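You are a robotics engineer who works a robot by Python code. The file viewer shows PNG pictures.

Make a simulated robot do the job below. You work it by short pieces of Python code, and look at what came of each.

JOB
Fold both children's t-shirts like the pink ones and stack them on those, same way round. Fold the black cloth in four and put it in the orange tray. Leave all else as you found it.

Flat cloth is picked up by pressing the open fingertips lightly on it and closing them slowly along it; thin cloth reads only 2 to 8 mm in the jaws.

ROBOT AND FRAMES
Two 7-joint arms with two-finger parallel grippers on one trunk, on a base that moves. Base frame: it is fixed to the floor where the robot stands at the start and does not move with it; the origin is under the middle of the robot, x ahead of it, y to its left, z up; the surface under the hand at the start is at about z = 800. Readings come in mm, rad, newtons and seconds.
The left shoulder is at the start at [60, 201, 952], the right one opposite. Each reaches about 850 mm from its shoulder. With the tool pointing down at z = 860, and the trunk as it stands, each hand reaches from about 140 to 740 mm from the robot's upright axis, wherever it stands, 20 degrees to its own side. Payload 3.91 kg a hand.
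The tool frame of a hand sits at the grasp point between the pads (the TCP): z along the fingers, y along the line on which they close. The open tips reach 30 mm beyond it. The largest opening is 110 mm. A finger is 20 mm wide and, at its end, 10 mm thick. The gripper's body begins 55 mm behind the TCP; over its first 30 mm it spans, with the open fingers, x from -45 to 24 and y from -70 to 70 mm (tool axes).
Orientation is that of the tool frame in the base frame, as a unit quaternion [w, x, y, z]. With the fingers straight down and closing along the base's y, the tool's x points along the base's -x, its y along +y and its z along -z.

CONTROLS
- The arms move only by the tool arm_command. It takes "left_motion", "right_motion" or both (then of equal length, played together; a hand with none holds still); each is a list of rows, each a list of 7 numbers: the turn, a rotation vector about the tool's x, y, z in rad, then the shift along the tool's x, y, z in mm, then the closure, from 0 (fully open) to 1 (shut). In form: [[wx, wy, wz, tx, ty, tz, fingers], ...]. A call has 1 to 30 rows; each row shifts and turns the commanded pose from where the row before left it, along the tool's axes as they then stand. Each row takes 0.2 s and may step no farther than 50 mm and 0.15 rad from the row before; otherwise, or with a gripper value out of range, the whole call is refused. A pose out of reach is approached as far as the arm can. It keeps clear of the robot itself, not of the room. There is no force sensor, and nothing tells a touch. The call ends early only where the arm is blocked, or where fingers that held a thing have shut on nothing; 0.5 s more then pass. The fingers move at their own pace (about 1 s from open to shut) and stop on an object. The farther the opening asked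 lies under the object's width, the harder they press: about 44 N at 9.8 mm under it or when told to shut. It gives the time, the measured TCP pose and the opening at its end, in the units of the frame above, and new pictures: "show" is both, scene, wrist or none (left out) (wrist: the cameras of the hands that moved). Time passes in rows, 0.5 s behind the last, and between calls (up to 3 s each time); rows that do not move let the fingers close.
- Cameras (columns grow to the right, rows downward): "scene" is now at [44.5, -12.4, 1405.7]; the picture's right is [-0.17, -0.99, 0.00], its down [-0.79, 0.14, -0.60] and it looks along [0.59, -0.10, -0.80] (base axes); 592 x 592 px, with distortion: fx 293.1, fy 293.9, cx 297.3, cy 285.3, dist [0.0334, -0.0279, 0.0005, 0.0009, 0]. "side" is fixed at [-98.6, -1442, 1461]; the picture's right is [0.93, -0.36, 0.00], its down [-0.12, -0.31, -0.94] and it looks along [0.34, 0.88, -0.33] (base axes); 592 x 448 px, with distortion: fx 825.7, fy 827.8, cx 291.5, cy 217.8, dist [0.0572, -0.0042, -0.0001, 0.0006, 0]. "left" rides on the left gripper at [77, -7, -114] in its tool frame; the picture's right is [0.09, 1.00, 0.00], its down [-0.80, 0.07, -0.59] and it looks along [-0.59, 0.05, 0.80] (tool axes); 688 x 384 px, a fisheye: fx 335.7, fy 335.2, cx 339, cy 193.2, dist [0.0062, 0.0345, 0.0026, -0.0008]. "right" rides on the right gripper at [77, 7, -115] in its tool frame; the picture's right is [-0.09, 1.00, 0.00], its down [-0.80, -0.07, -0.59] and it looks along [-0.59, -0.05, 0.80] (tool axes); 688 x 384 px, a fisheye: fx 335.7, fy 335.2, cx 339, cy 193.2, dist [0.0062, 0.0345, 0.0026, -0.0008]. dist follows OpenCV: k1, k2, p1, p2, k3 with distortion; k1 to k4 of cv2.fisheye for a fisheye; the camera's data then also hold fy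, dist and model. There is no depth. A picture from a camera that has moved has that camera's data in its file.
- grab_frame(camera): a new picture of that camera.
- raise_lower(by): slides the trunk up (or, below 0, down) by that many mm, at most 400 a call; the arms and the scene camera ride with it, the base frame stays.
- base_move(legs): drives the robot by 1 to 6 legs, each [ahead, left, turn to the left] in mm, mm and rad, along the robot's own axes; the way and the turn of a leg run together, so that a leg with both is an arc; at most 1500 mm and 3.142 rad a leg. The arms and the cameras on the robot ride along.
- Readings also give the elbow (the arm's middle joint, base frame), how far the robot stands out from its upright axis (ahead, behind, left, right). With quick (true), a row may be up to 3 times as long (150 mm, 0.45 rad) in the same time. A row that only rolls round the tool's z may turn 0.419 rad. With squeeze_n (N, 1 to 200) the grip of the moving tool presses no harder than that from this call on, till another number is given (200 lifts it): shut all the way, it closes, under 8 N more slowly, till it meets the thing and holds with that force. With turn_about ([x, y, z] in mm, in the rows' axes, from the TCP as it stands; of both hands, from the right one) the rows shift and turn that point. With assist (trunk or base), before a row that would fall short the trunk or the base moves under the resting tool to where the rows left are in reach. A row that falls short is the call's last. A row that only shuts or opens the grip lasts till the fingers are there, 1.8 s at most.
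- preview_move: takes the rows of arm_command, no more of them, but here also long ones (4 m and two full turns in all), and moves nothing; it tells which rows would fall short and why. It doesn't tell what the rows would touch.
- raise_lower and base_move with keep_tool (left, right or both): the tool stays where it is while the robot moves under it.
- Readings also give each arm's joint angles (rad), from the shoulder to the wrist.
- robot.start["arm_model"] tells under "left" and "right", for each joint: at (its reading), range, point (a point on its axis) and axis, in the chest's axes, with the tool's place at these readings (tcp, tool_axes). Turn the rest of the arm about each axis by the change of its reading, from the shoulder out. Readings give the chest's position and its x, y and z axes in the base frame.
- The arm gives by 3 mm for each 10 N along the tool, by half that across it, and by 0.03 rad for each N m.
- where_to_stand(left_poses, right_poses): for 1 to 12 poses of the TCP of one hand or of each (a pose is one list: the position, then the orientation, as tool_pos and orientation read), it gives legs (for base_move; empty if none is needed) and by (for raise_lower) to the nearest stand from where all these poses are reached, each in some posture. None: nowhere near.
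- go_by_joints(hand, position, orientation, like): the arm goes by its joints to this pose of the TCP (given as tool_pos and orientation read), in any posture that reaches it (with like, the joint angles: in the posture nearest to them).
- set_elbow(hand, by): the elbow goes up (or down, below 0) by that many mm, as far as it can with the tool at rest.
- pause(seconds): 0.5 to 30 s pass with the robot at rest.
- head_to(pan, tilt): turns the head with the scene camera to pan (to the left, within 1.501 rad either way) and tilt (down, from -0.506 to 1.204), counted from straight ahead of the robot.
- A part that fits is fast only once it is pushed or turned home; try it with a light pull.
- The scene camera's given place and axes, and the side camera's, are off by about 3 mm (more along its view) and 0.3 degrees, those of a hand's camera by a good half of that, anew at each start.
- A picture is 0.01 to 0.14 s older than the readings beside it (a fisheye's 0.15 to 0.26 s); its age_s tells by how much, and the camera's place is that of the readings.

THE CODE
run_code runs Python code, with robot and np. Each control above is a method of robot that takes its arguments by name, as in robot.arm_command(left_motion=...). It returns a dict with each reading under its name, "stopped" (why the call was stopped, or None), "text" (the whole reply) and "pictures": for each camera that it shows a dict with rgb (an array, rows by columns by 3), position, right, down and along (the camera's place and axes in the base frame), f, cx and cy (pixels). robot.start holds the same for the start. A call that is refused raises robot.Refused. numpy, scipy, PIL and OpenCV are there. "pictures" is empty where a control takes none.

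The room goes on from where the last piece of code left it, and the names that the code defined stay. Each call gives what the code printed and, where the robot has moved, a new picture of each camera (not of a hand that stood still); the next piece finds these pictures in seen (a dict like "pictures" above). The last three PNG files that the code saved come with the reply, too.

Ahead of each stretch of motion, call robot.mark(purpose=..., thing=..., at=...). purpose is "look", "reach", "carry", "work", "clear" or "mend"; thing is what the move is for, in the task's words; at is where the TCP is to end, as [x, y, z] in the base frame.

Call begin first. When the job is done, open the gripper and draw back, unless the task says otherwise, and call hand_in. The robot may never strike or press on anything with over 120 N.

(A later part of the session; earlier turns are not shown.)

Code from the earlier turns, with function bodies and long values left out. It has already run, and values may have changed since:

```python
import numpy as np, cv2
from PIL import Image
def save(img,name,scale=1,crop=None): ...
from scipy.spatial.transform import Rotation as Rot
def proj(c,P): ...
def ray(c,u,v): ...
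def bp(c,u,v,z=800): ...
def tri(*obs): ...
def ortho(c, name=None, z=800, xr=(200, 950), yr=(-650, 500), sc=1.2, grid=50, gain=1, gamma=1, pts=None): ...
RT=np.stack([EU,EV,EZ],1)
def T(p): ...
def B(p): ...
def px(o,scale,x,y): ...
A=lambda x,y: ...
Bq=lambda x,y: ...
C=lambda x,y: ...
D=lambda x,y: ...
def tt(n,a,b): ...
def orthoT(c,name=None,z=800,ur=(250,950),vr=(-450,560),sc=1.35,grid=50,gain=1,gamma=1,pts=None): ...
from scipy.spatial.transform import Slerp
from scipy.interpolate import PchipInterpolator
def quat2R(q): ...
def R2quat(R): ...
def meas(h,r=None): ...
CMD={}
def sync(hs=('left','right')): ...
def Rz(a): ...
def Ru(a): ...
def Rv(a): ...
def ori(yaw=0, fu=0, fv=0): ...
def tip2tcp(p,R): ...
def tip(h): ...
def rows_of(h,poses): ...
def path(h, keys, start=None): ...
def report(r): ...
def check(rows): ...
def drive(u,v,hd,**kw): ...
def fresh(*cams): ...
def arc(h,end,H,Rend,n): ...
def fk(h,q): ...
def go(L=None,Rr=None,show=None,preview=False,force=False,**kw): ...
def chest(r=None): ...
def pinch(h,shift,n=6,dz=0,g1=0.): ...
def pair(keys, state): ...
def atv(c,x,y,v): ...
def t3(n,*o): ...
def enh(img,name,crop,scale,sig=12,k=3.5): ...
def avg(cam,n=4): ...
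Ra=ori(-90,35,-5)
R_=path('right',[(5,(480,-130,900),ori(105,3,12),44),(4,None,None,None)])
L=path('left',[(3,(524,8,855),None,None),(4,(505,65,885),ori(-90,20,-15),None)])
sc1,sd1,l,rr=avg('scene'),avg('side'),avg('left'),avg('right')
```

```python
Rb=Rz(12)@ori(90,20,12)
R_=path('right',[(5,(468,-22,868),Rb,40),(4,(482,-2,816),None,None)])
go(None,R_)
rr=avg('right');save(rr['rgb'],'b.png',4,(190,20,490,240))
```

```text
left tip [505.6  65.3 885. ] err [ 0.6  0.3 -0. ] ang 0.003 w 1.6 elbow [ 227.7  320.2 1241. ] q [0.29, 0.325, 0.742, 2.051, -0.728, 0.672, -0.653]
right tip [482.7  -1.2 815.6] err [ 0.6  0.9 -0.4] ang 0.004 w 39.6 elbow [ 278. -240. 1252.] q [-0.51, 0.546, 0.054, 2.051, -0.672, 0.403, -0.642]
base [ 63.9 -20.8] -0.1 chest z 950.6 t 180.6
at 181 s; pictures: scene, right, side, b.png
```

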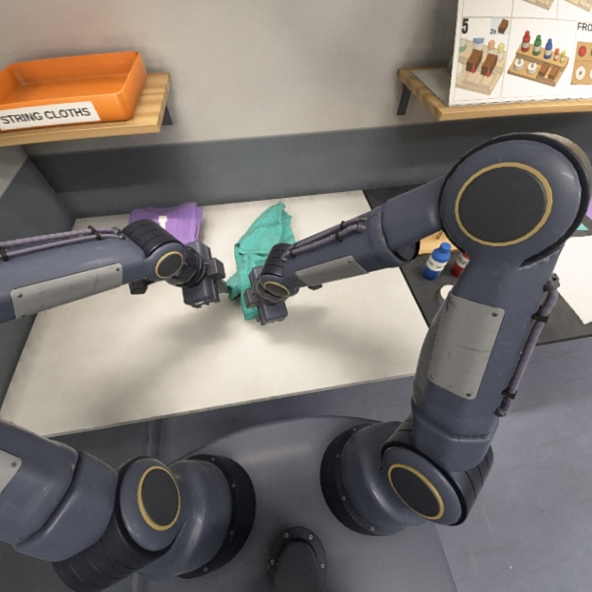

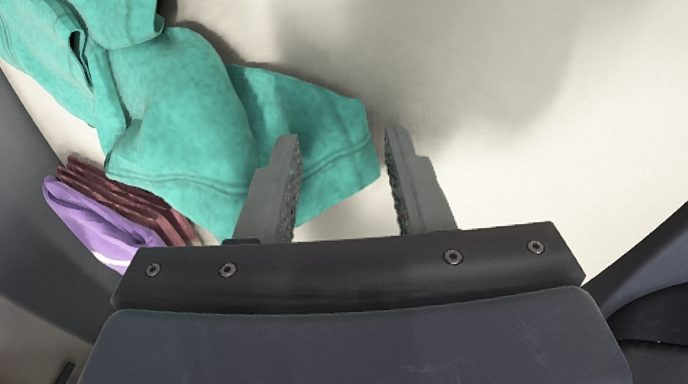

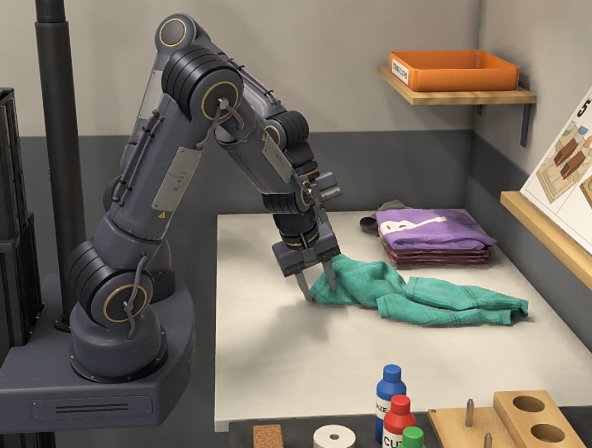

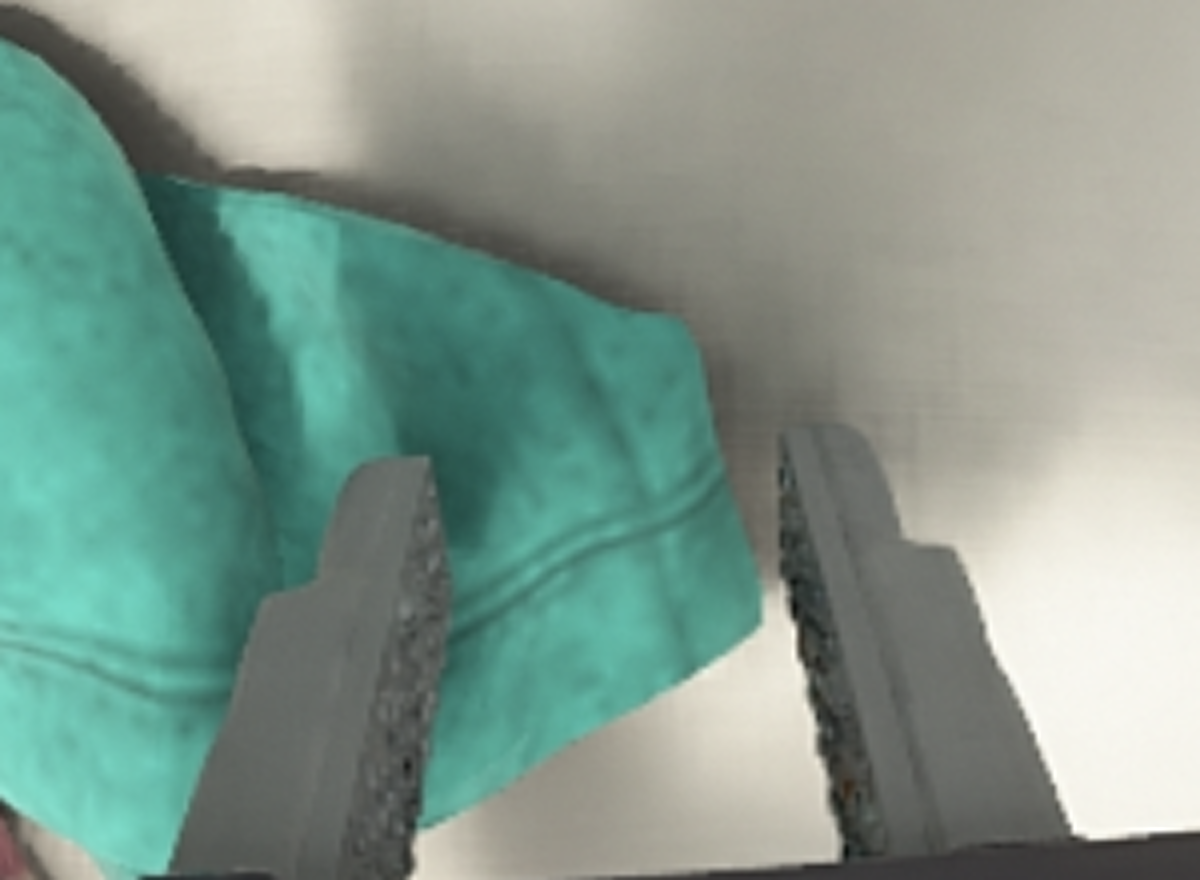

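```python
r=go(None,pinch('right',(3,0.6,0),n=6,dz=-3))
print(r['right_gripper_width'])
assert r['right_gripper_width']>0.9
robot.mark(purpose='work',thing="green t-shirt: spread it by the hem",at=B([520,90,1290]).tolist())
L=path('left',[(4,(505,70,905),None,None),(6,(520,95,1010),ori(-90,25,-15),None)])
R_=path('right',[(4,(485,-35,880),None,None),(6,(520,-140,1010),ori(90,25,15),None)])
go(L,R_)
sc1,sd1,l,rr=avg('scene'),avg('side'),avg('left'),avg('right')
save(sd1['rgb'],'c.png',4,(260,130,560,360))
```

```text
left tip [505.6  65.2 885. ] err [ 0.5  0.2 -0. ] ang 0.003 w 1.6 elbow [ 227.7  320.2 1241. ] q [0.29, 0.325, 0.742, 2.051, -0.728, 0.672, -0.653]
right tip [484.9  -1.1 812.7] err [-0.2  0.2 -0.3] ang 0.002 w 1.6 elbow [ 281.1 -240.1 1250. ] q [-0.499, 0.557, 0.056, 2.046, -0.67, 0.394, -0.648]
base [ 63.9 -20.8] -0.1 chest z 950.6 t 189.5
1.6
left tip [ 520.4   94.9 1010.4] err [ 0.5 -0.1  0.4] ang 0.007 w 1.6 elbow [ 156.   308.8 1262. ] q [0.403, 0.099, 0.848, 1.82, -0.41, 0.925, -0.97]
right tip [ 519.4 -138.8 1009.9] err [-0.5  1.1 -0.1] ang 0.003 w 1.6 elbow [ 144.6 -332.9 1269. ] q [-0.215, 0.063, 0.173, 1.827, -0.316, 0.899, -1.052]
base [ 63.9 -20.8] -0.1 chest z 950.6 t 192.5
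at 193 s; pictures: scene, right, left, side, c.png
```

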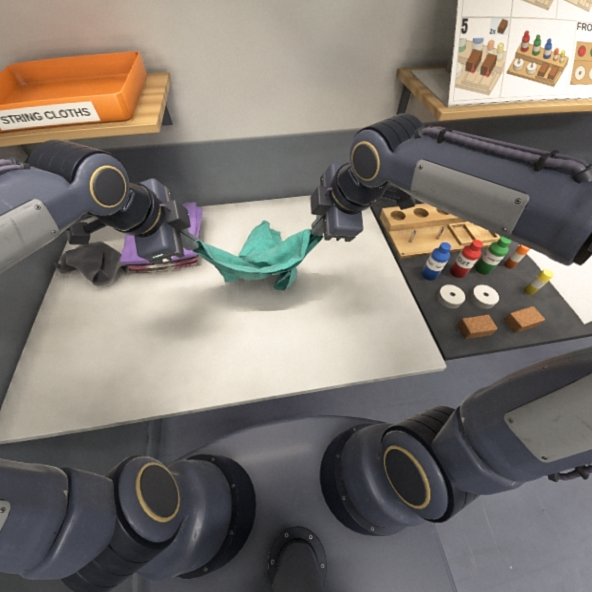

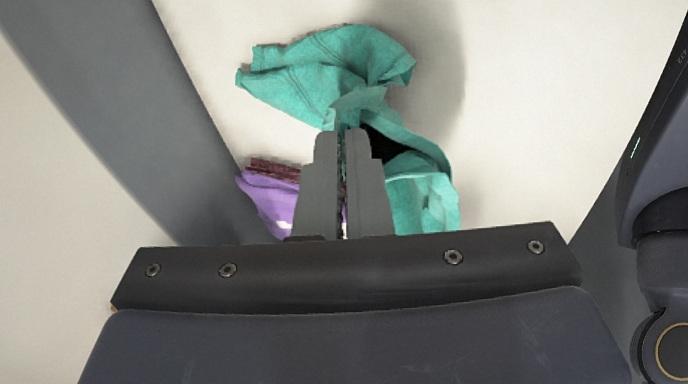

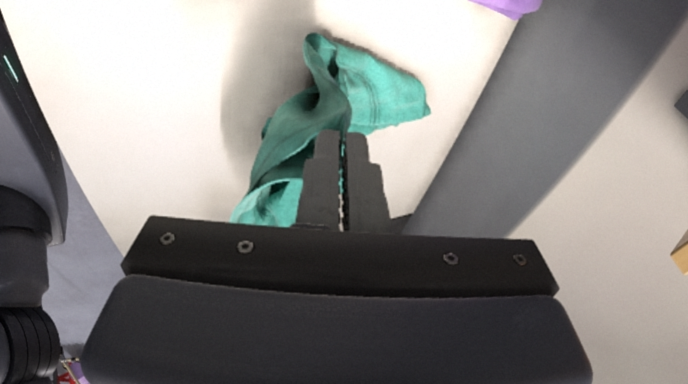

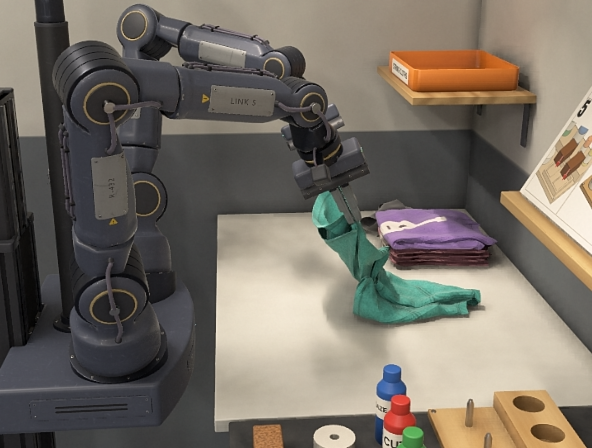

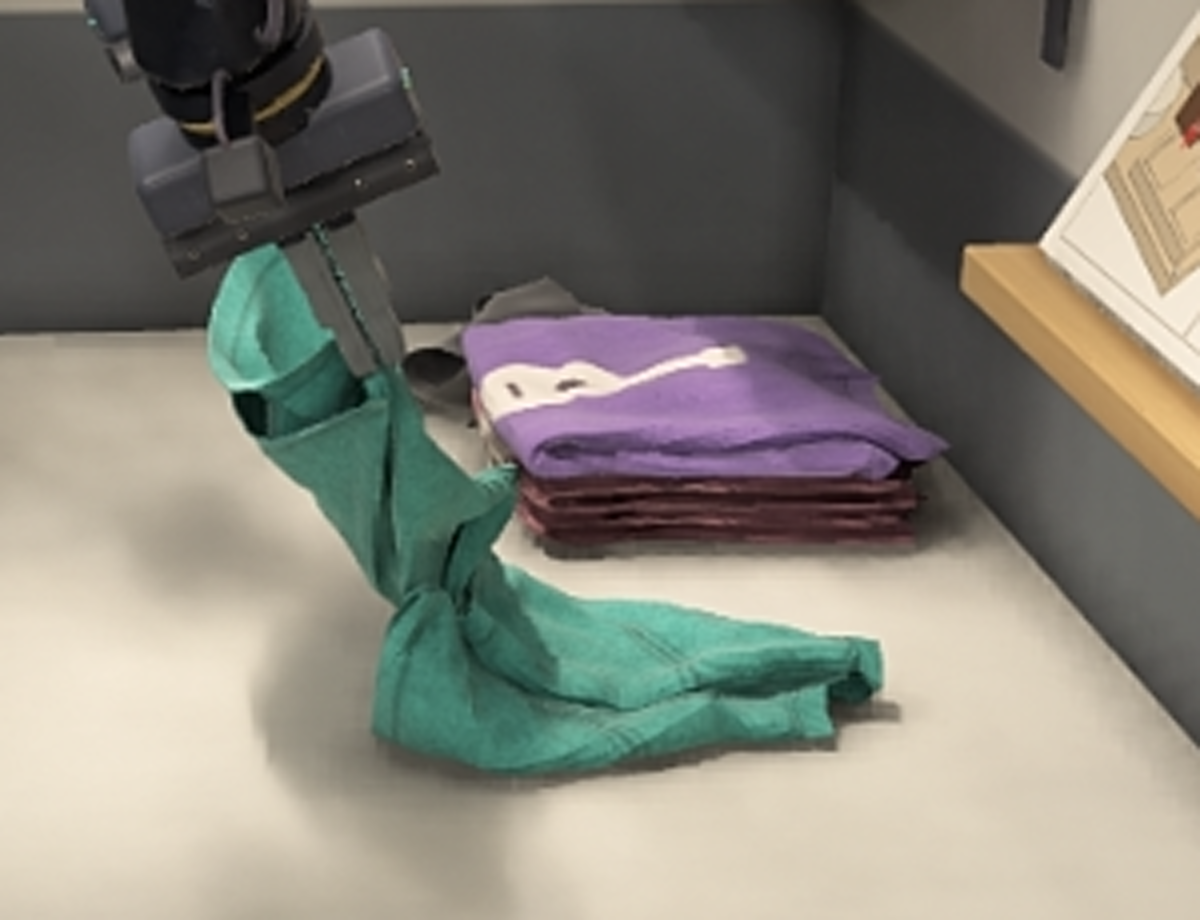

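```python
L=path('left',[(10,(540,115,1280),ori(-90,48,-15),None)])
R_=path('right',[(10,(540,-165,1280),ori(90,48,15),None)])
go(L,R_)
sc1,sd1,l,rr=avg('scene'),avg('side'),avg('left'),avg('right')
save(sd1['rgb'],'c.png',3.5,(260,0,500,340));save(sc1['rgb'],'a.png',3.5,(80,0,440,320))
```

```text
left tip [ 540.4  114.2 1279.8] err [ 0.5 -0.8 -0.1] ang 0.005 w 1.6 elbow [ 145.   300.4 1266. ] q [0.206, 0.061, 0.948, 1.185, -0.641, 1.312, -0.913]
right tip [ 539.1 -163.6 1279.6] err [-0.9  1.5 -0.4] ang 0.004 w 1.6 elbow [ 131.6 -334.6 1269. ] q [-0.347, 0.023, 0.316, 1.197, -0.564, 1.281, -0.969]
base [ 63.9 -20.8] -0.1 chest z 950.6 t 195.7
at 198 s; pictures: scene, right, left, side, c.png, a.png
```

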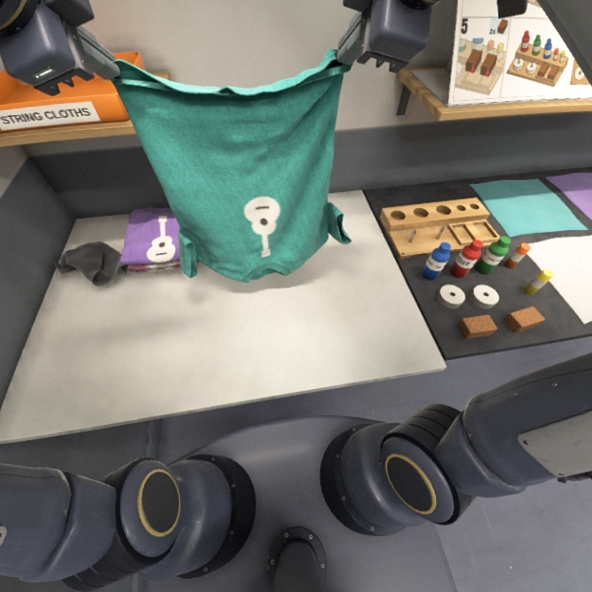

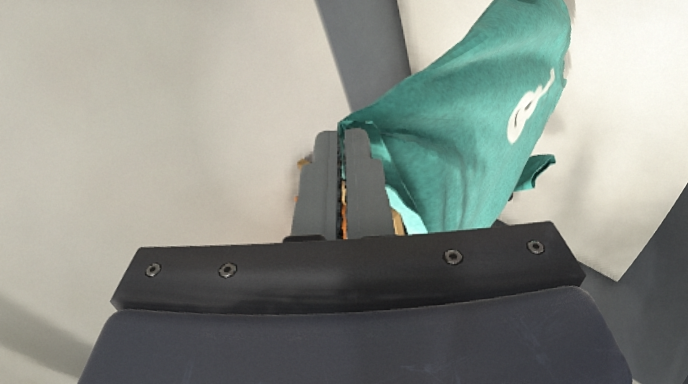

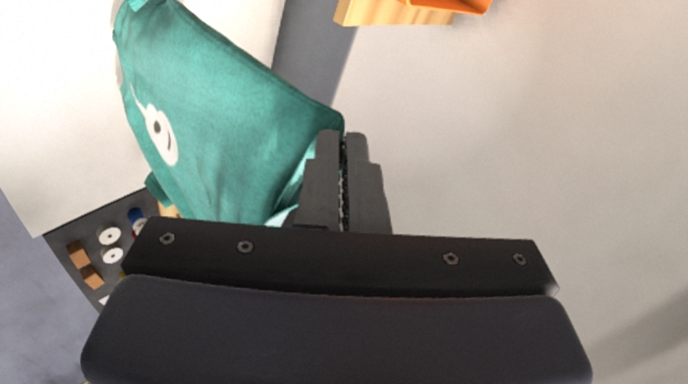

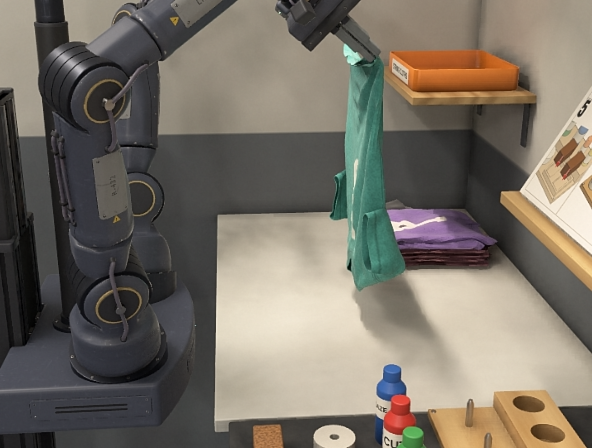

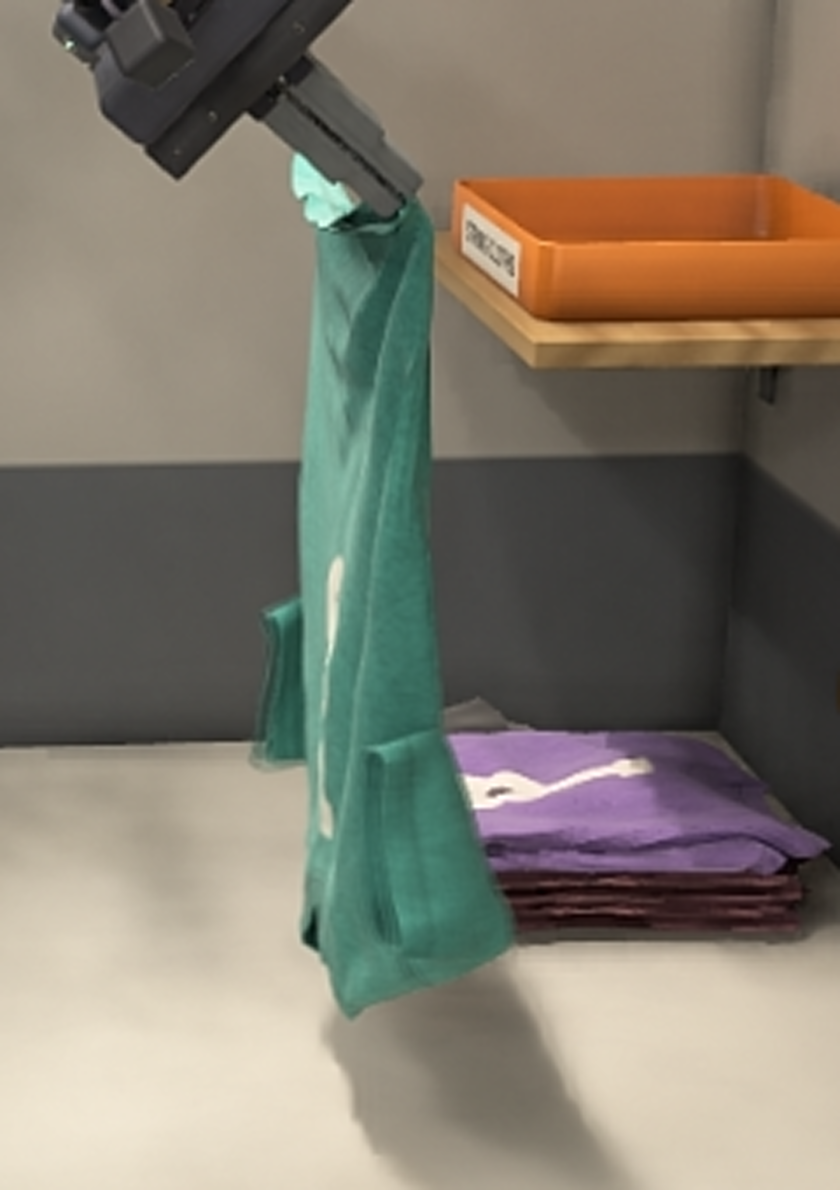

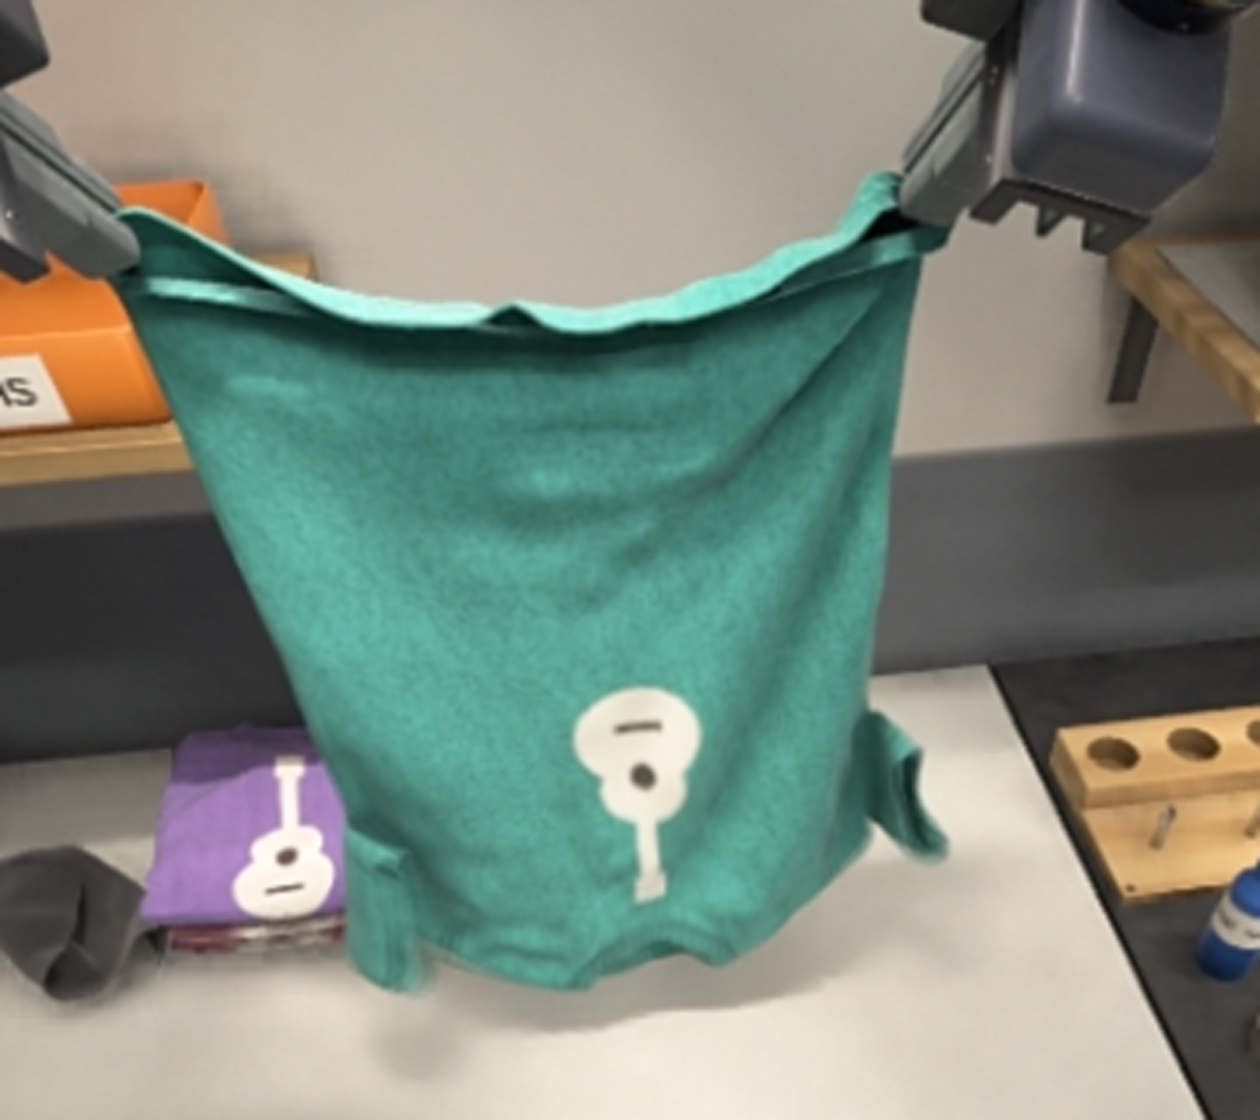

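```python
sc1,sd1,l,rr=fresh('scene','side','left','right')
def orthoV(c,name,u,vr=(-300,250),zr=(800,1350),sc=2):
    W=int((vr[1]-vr[0])*sc);H=int((zr[1]-zr[0])*sc)
    V,Z=np.meshgrid(vr[1]-(np.arange(W)+.5)/sc,zr[1]-(np.arange(H)+.5)/sc)
    P=np.stack([np.full_like(V,u),V,Z],-1)@RT.T
    uv=proj(c,P).astype(np.float32);im=cv2.remap(c['rgb'],uv[...,0],uv[...,1],cv2.INTER_CUBIC);ov=im.copy()
    for v in range(vr[0],vr[1],50): q=int((vr[1]-v)*sc);cv2.line(ov,(q,0),(q,H),(255,255,0),1);cv2.putText(im,str(v),(q+1,12),0,.4,(255,0,0),1)
    for z in range(zr[0],zr[1],50): q=int((zr[1]-z)*sc);cv2.line(ov,(0,q),(W,q),(255,255,0),1);cv2.putText(im,str(z),(1,q-2),0,.4,(255,0,0),1)
    Image.fromarray(cv2.addWeighted(ov,.3,im,.7,0)).save(name)
orthoV(sc1,'a.png',535)
save(sd1['rgb'],'b.png',8,(320,160,420,300));save(sc1['rgb'],'c.png',7,(165,185,365,295))
```

```text
at 199 s; pictures: a.png, b.png, c.png
```

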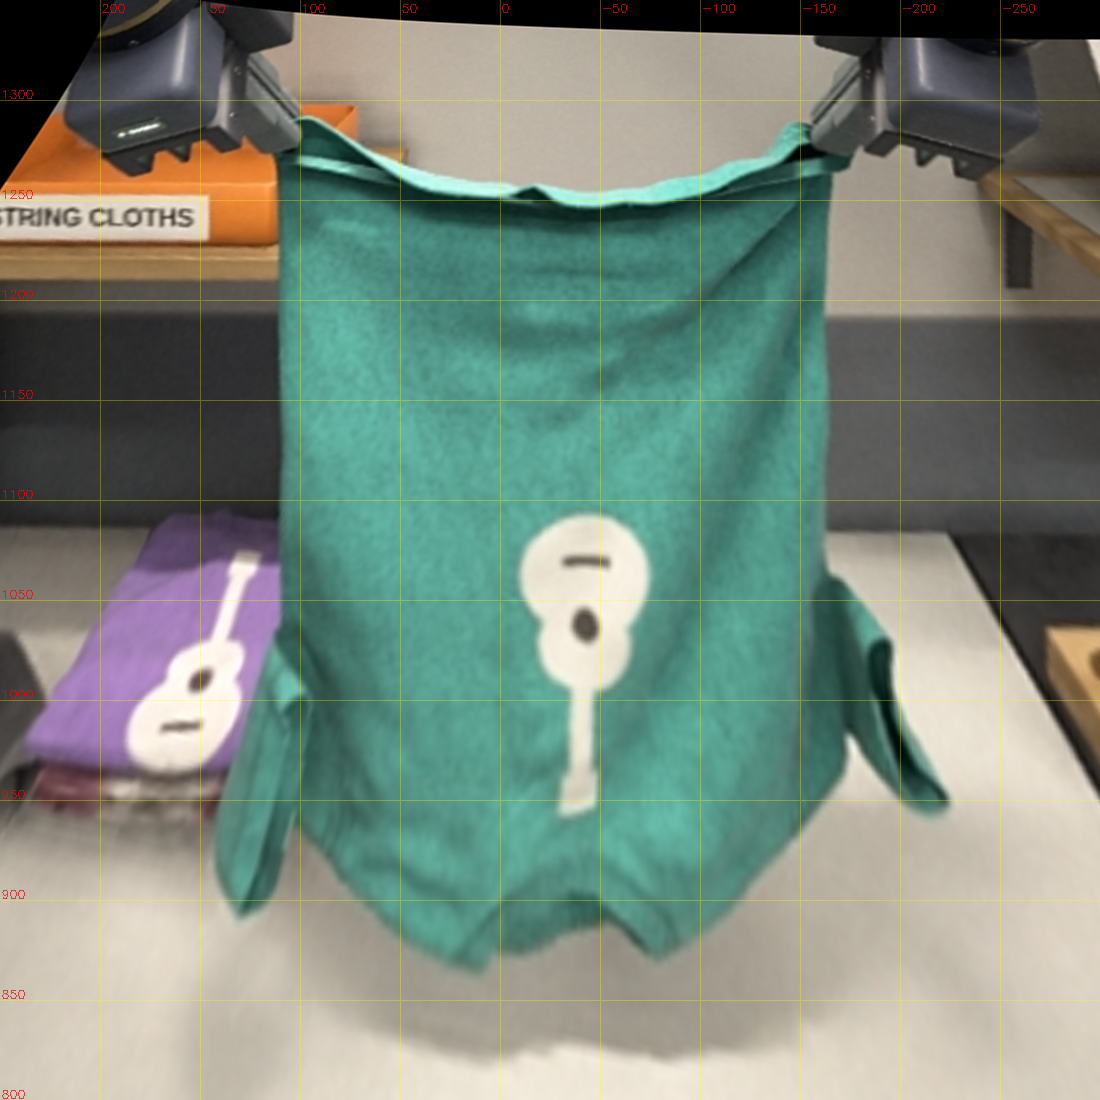

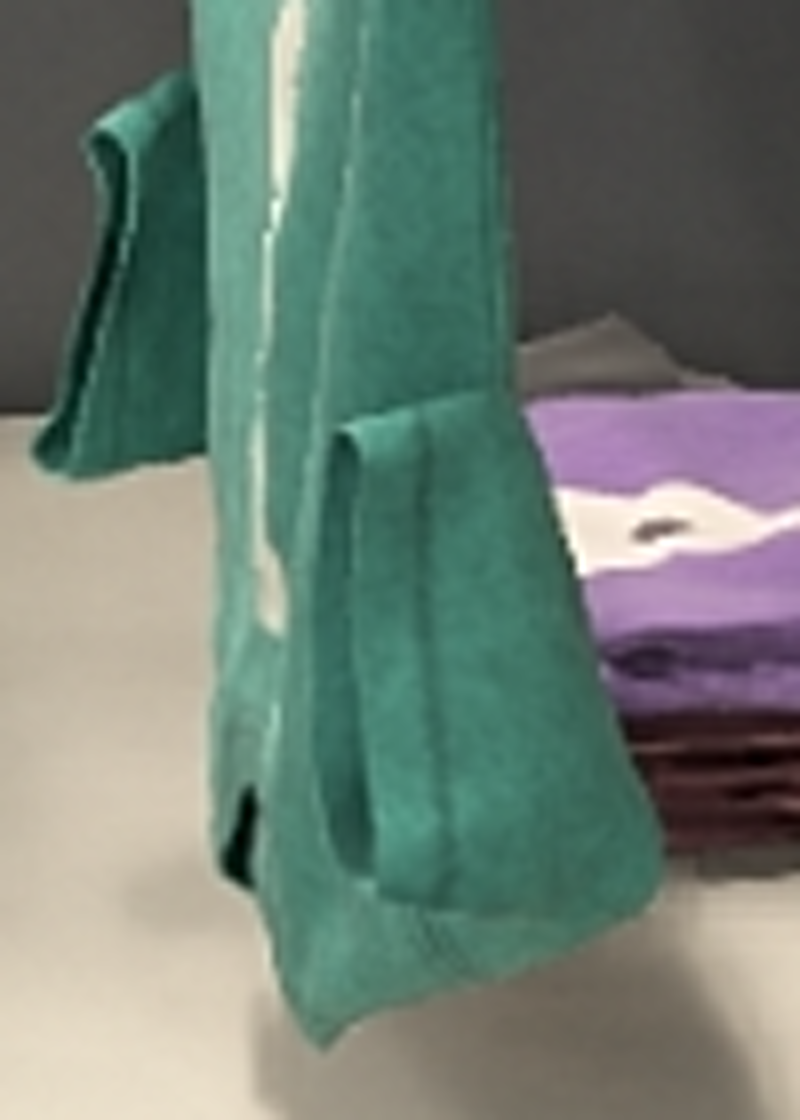

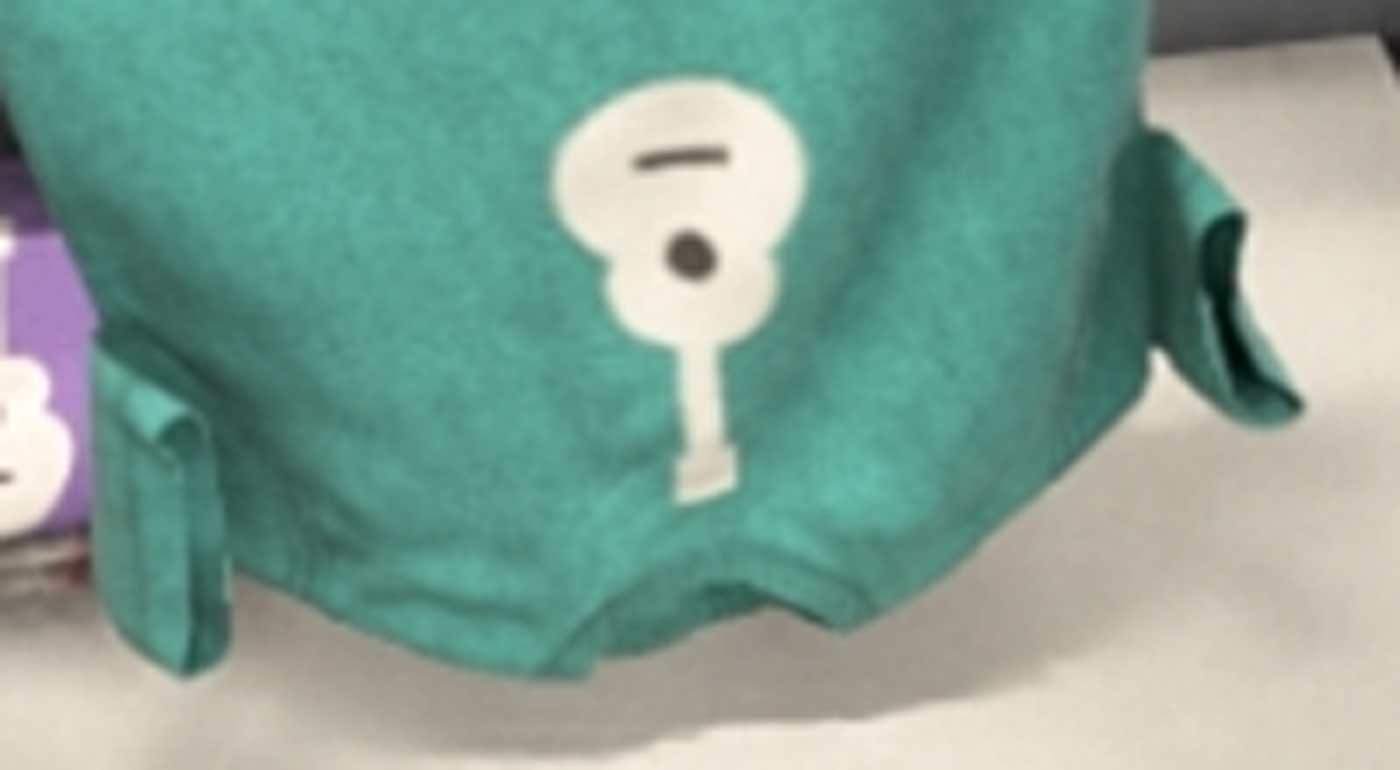

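```python
def pair2(keys,state):
    # keys: (n, centre, psi, half, Rleft, Rright); psi=0: left hand at +v; psi=-90: left hand at +u
    ts=[0];V=[np.array(state,float)];RL_=[CMD['left'][1]];RR_=[CMD['right'][1]]
    for n,c,psi,hd,a,b in keys:
        ts.append(ts[-1]+n);V.append(np.array([*c,psi,hd],float));RL_.append(a);RR_.append(b)
    t=np.arange(1,ts[-1]+1);X=PchipInterpolator(ts,np.array(V))(t)
    A_=Slerp(ts,Rot.from_matrix(RL_))(t).as_matrix();B_=Slerp(ts,Rot.from_matrix(RR_))(t).as_matrix();L=[];R_=[]
    for x,a,b in zip(X,A_,B_):
        o=Rz(x[3])@np.array([0,x[4],0])
        L.append((tip2tcp(x[:3]+o,a),a,CMD['left'][2]));R_.append((tip2tcp(x[:3]-o,b),b,CMD['right'][2]))
    return L,R_,V[-1]
PS=[540,-25,1280,0,140]
K1=[(8,(535,-170,1275),-48,146,Rz(-30)@ori(-90,72,0),Rz(-20)@ori(90,56,0)),(8,(530,-340,1255),-90,146,Rz(-48)@ori(-90,84,0),Rz(-45)@ori(90,62,0))]
K2=[(3,(530,-305,1218),-90,146,Rz(-48)@ori(-90,80,0),Rz(-47)@ori(90,58,0)),(5,(530,-175,1100),-90,146,Rz(-48)@ori(-90,62,0),Rz(-60)@ori(90,40,0))]
K3=[(11,(530,100,826),-90,146,Rz(-50)@ori(-90,32,0),ori(0,10,-12))]
L,R_,_=pair2(K1,PS);go(L,R_,preview=True)
L,R_,_=pair2(K1+K2+K3,PS);go(L,R_,preview=True)
for v in (L,R_): print([ (p-205*R[:,2]).round().tolist() for p,R,g in v[::4]])
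```

```text
left 16 rows; max (34.6, 0.084)
right 16 rows; max (22.6, 0.059)
every row is in reach
left 35 rows; max (43.8, 0.084)
right 35 rows; max (38.0, 0.077)
every row is in reach
[[374.0, 147.0, 1422.0], [416.0, 95.0, 1380.0], [462.0, 14.0, 1341.0], [502.0, -124.0, 1309.0], [520.0, -161.0, 1277.0], [526.0, -93.0, 1246.0], [541.0, 1.0, 1196.0], [560.0, 84.0, 1134.0], [583.0, 160.0, 1064.0]]
[[346.0, -209.0, 1431.0], [278.0, -211.0, 1420.0], [235.0, -200.0, 1403.0], [222.0, -205.0, 1384.0], [241.0, -188.0, 1362.0], [271.0, -117.0, 1325.0], [313.0, -24.0, 1262.0], [329.0, 50.0, 1184.0], [340.0, 117.0, 1098.0]]
at 199 s; pictures: scene, side
```

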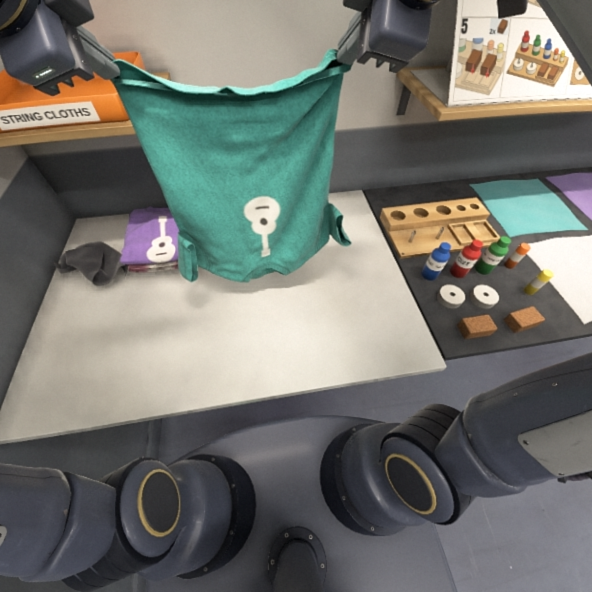

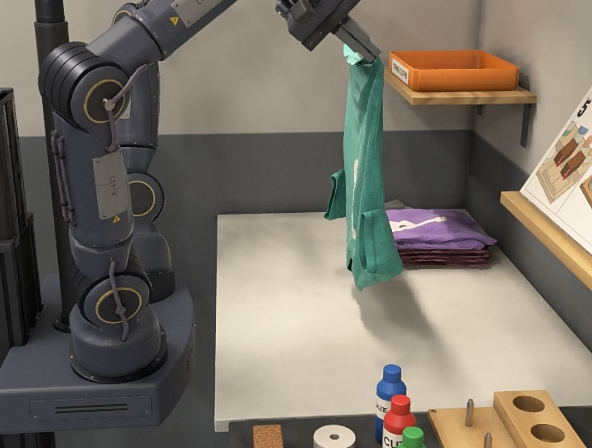

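```python
robot.mark(purpose='work',thing="green t-shirt: lay it flat, print down",at=B([676,100,850]).tolist())
L,R_,P1=pair2(K1,PS);r=go(L,R_);PS=P1
sc1,sd1,l,rr=fresh('scene','side','left','right')
save(sd1['rgb'],'b.png',3,(230,40,530,420))
```

```text
left tip [ 676.5 -341.2 1254. ] err [ 0.5 -1.2 -0.8] ang 0.007 w 1.6 elbow [ 373.4   80.4 1157. ] q [-0.586, 1.08, 0.97, 0.609, -1.379, 0.553, -1.218]
right tip [ 382.9 -339.7 1254.5] err [-1.   0.4 -0.5] ang 0.004 w 1.6 elbow [   1.7 -353.6 1237. ] q [-0.206, -0.38, 0.487, 1.696, -1.168, 1.625, -0.456]
base [ 63.9 -20.8] -0.1 chest z 950.9 t 203.0
at 204 s; pictures: scene, right, left, side, b.png
```

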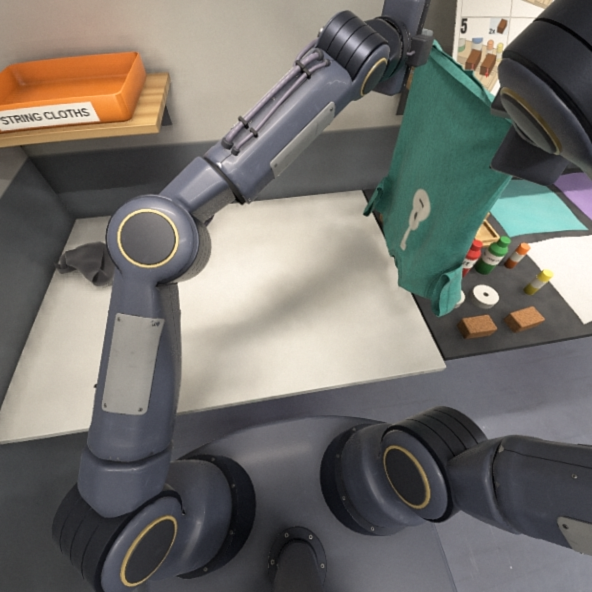

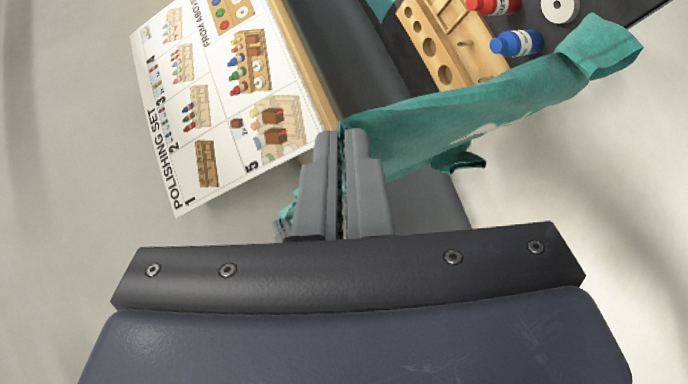

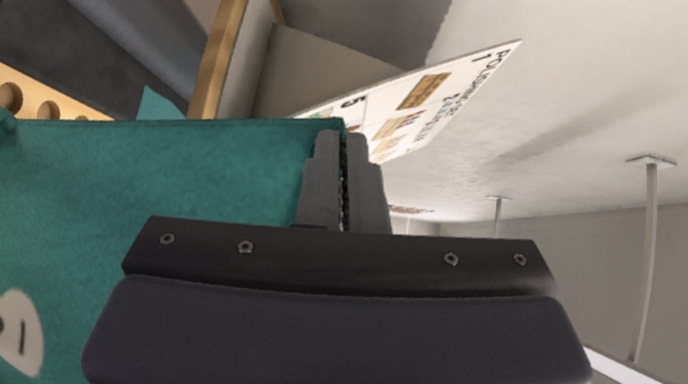

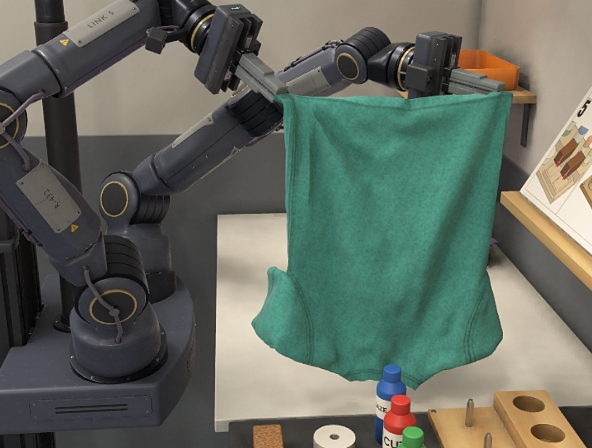

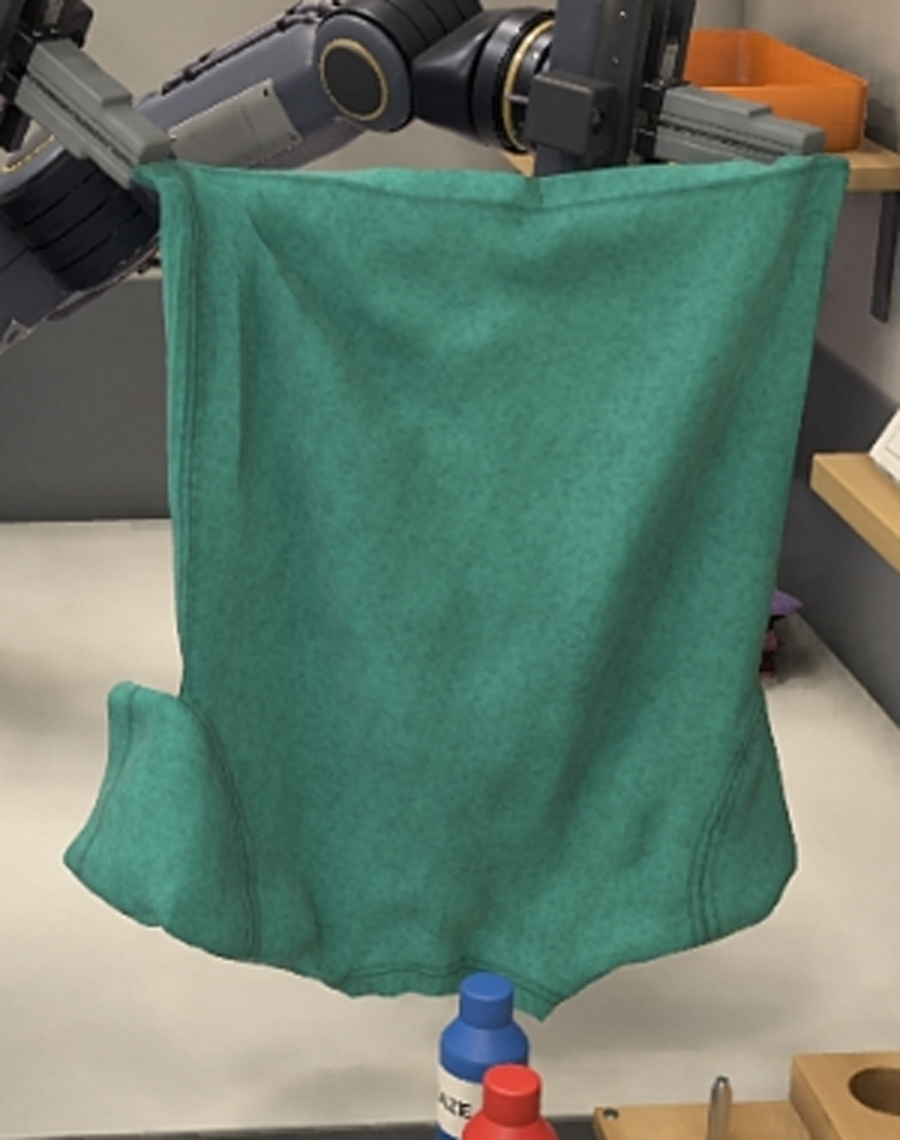

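```python
L,R_,P1=pair2(K2,PS);r=go(L,R_);PS=P1
sc1,sd1,l,rr=fresh('scene','side','left','right')
save(sd1['rgb'],'b.png',3.5,(220,120,560,420));save(sc1['rgb'],'a.png',4,(270,120,470,370))
```

```text
left tip [ 675.1 -176.3 1100.3] err [-0.9 -1.3  0.3] ang 0.003 w 1.6 elbow [ 376.9  243.8 1167. ] q [-0.059, 0.845, 1.035, 1.257, -1.18, 0.661, -1.241]
right tip [ 383.5 -174.4 1099.5] err [-0.7  0.7 -0.6] ang 0.007 w 1.6 elbow [ 171.2 -324.1 1270. ] q [-0.265, 0.143, 0.819, 1.759, -0.881, 1.97, 0.468]
base [ 63.9 -20.7] -0.1 chest z 951.1 t 208.6
at 209 s; pictures: scene, right, left, side, b.png, a.png
```

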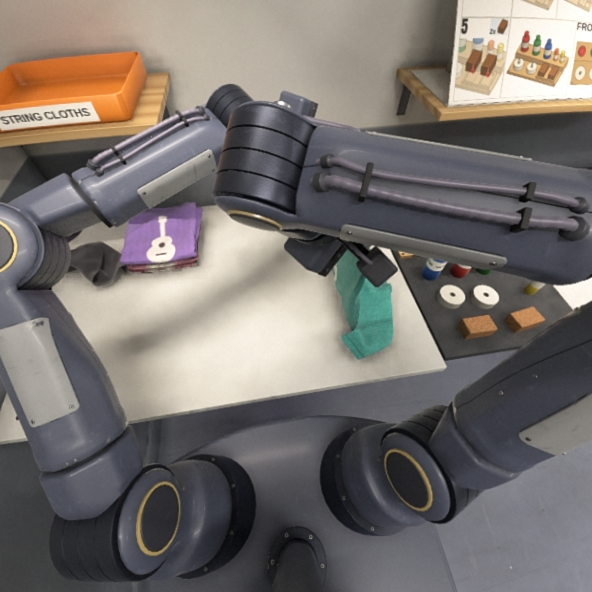

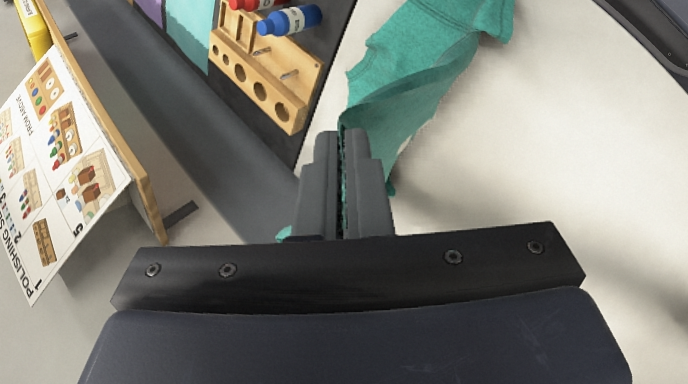

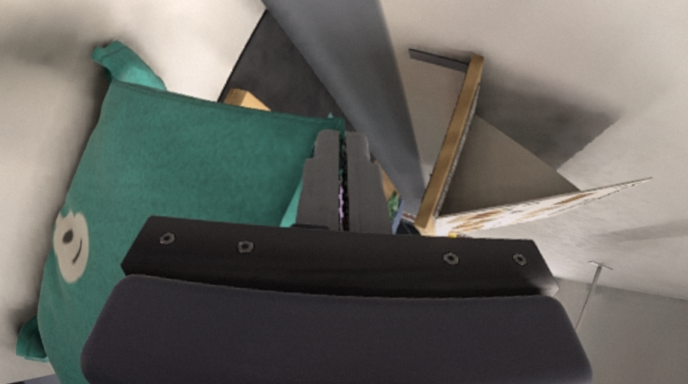

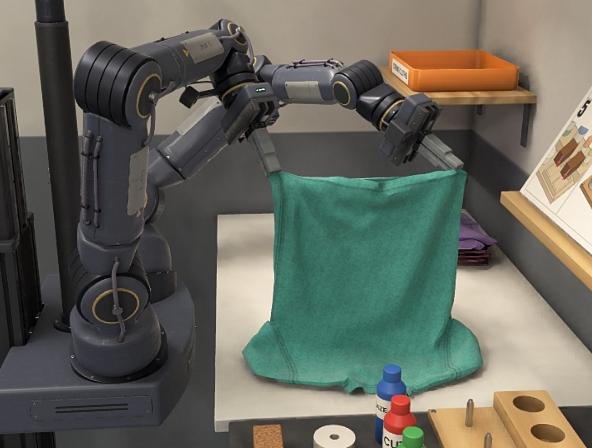

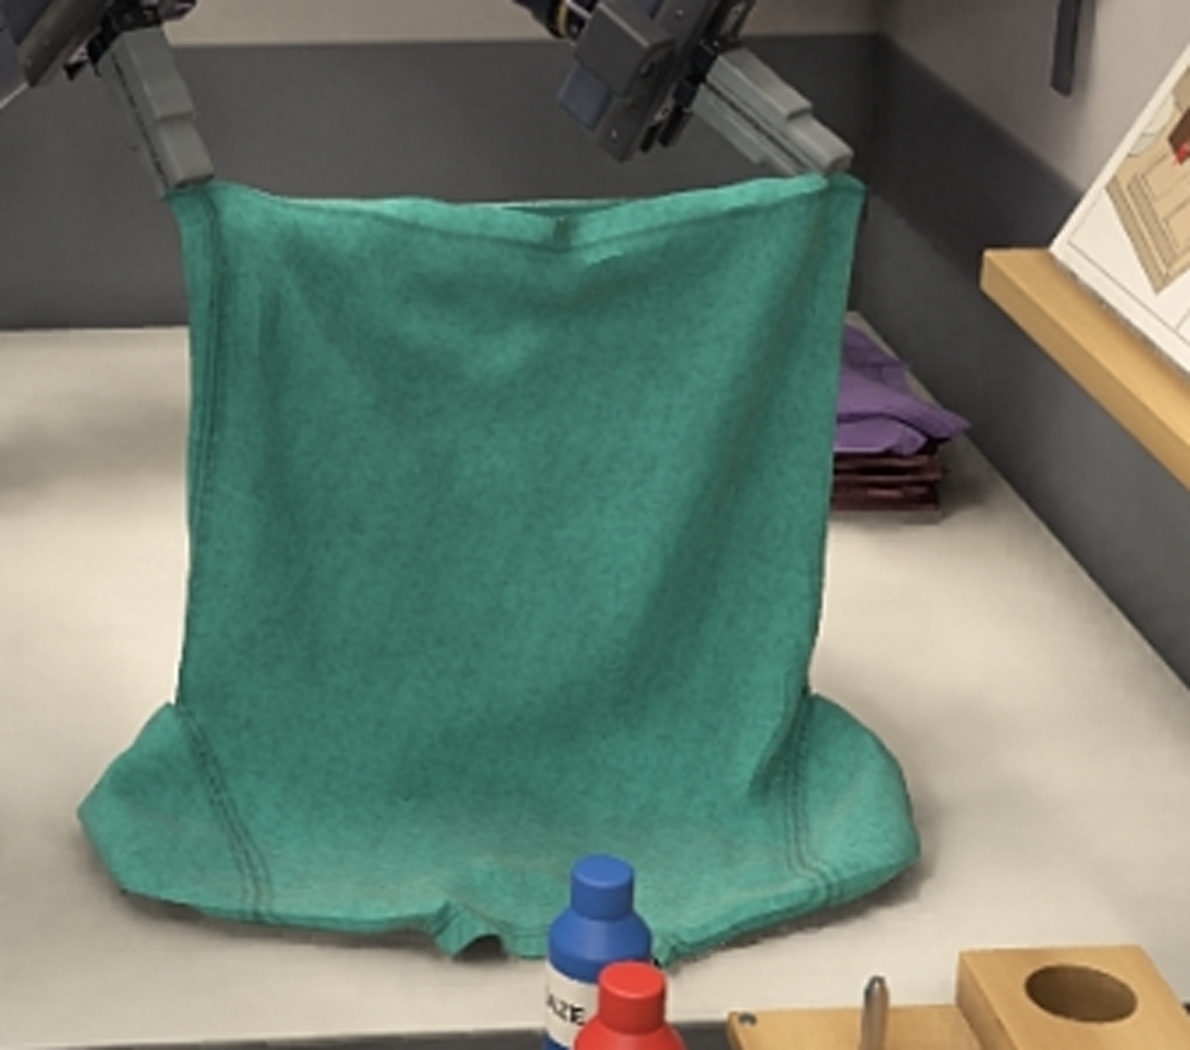

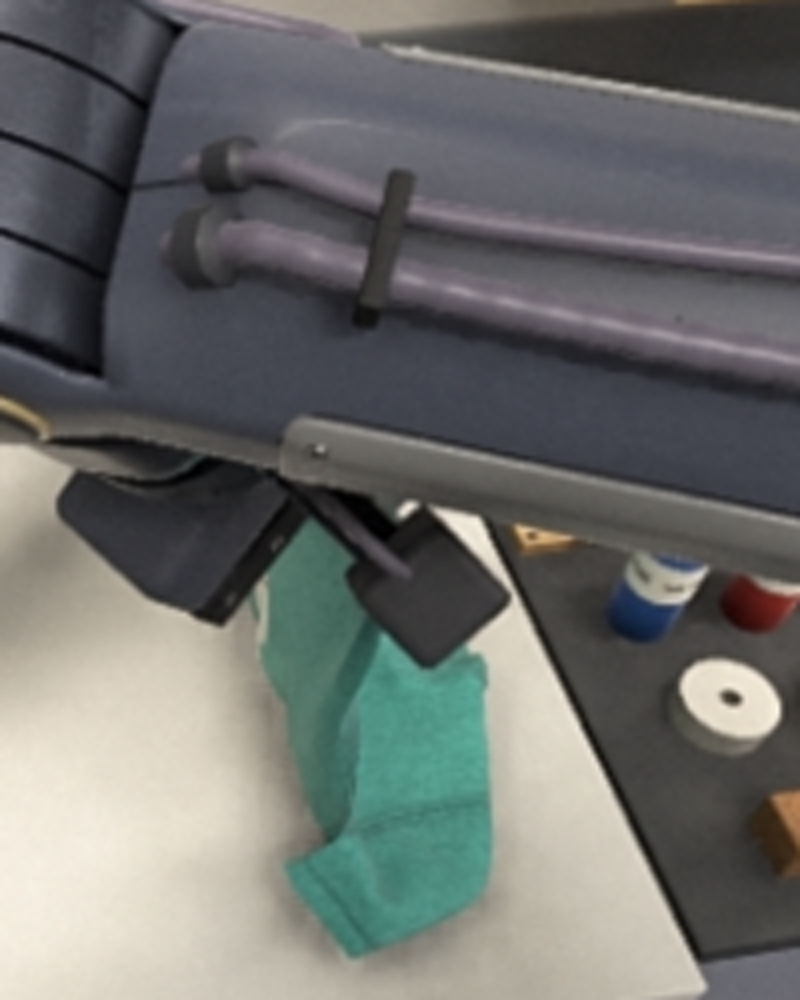

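```python
print(PS)
print(tip('left'),tip('right'))
```

```text
[ 530. -175. 1100.  -90.  146.]
[ 675.11924505 -176.25173519 1100.25378195] [ 383.47785032 -174.37283071 1099.52891545]
at 209 s; pictures: none, as the robot has not moved
```

```python
robot.mark(purpose="carry",thing="green t-shirt",at=B([530,100,850]).tolist())
L,R_,P1=pair2(K3,PS); go(L,R_); PS=P1
c,l,r_=fresh('scene','left','right')
orthoT(c,'o.png',ur=(250,950),vr=(-450,350),sc=1.4)
```

```text
left tip [675.  100.5 826.7] err [-1.   0.4  0.8] ang 0.006 w 1.6 elbow [ 356.4  389.9 1082. ] q [0.579, 0.956, 1.037, 1.506, -1.033, 0.852, -1.805]
right tip [384.6 100.4 825.8] err [ 0.6  0.4 -0.2] ang 0.002 w 1.6 elbow [ 349.2 -133.9 1188. ] q [-0.63, 0.967, 0.623, 1.656, -0.916, 1.344, 1.641]
base [ 63.9 -20.8] -0.1 chest z 951.0 t 212.5
at 213 s; pictures: scene, right, left, side, o.png
```

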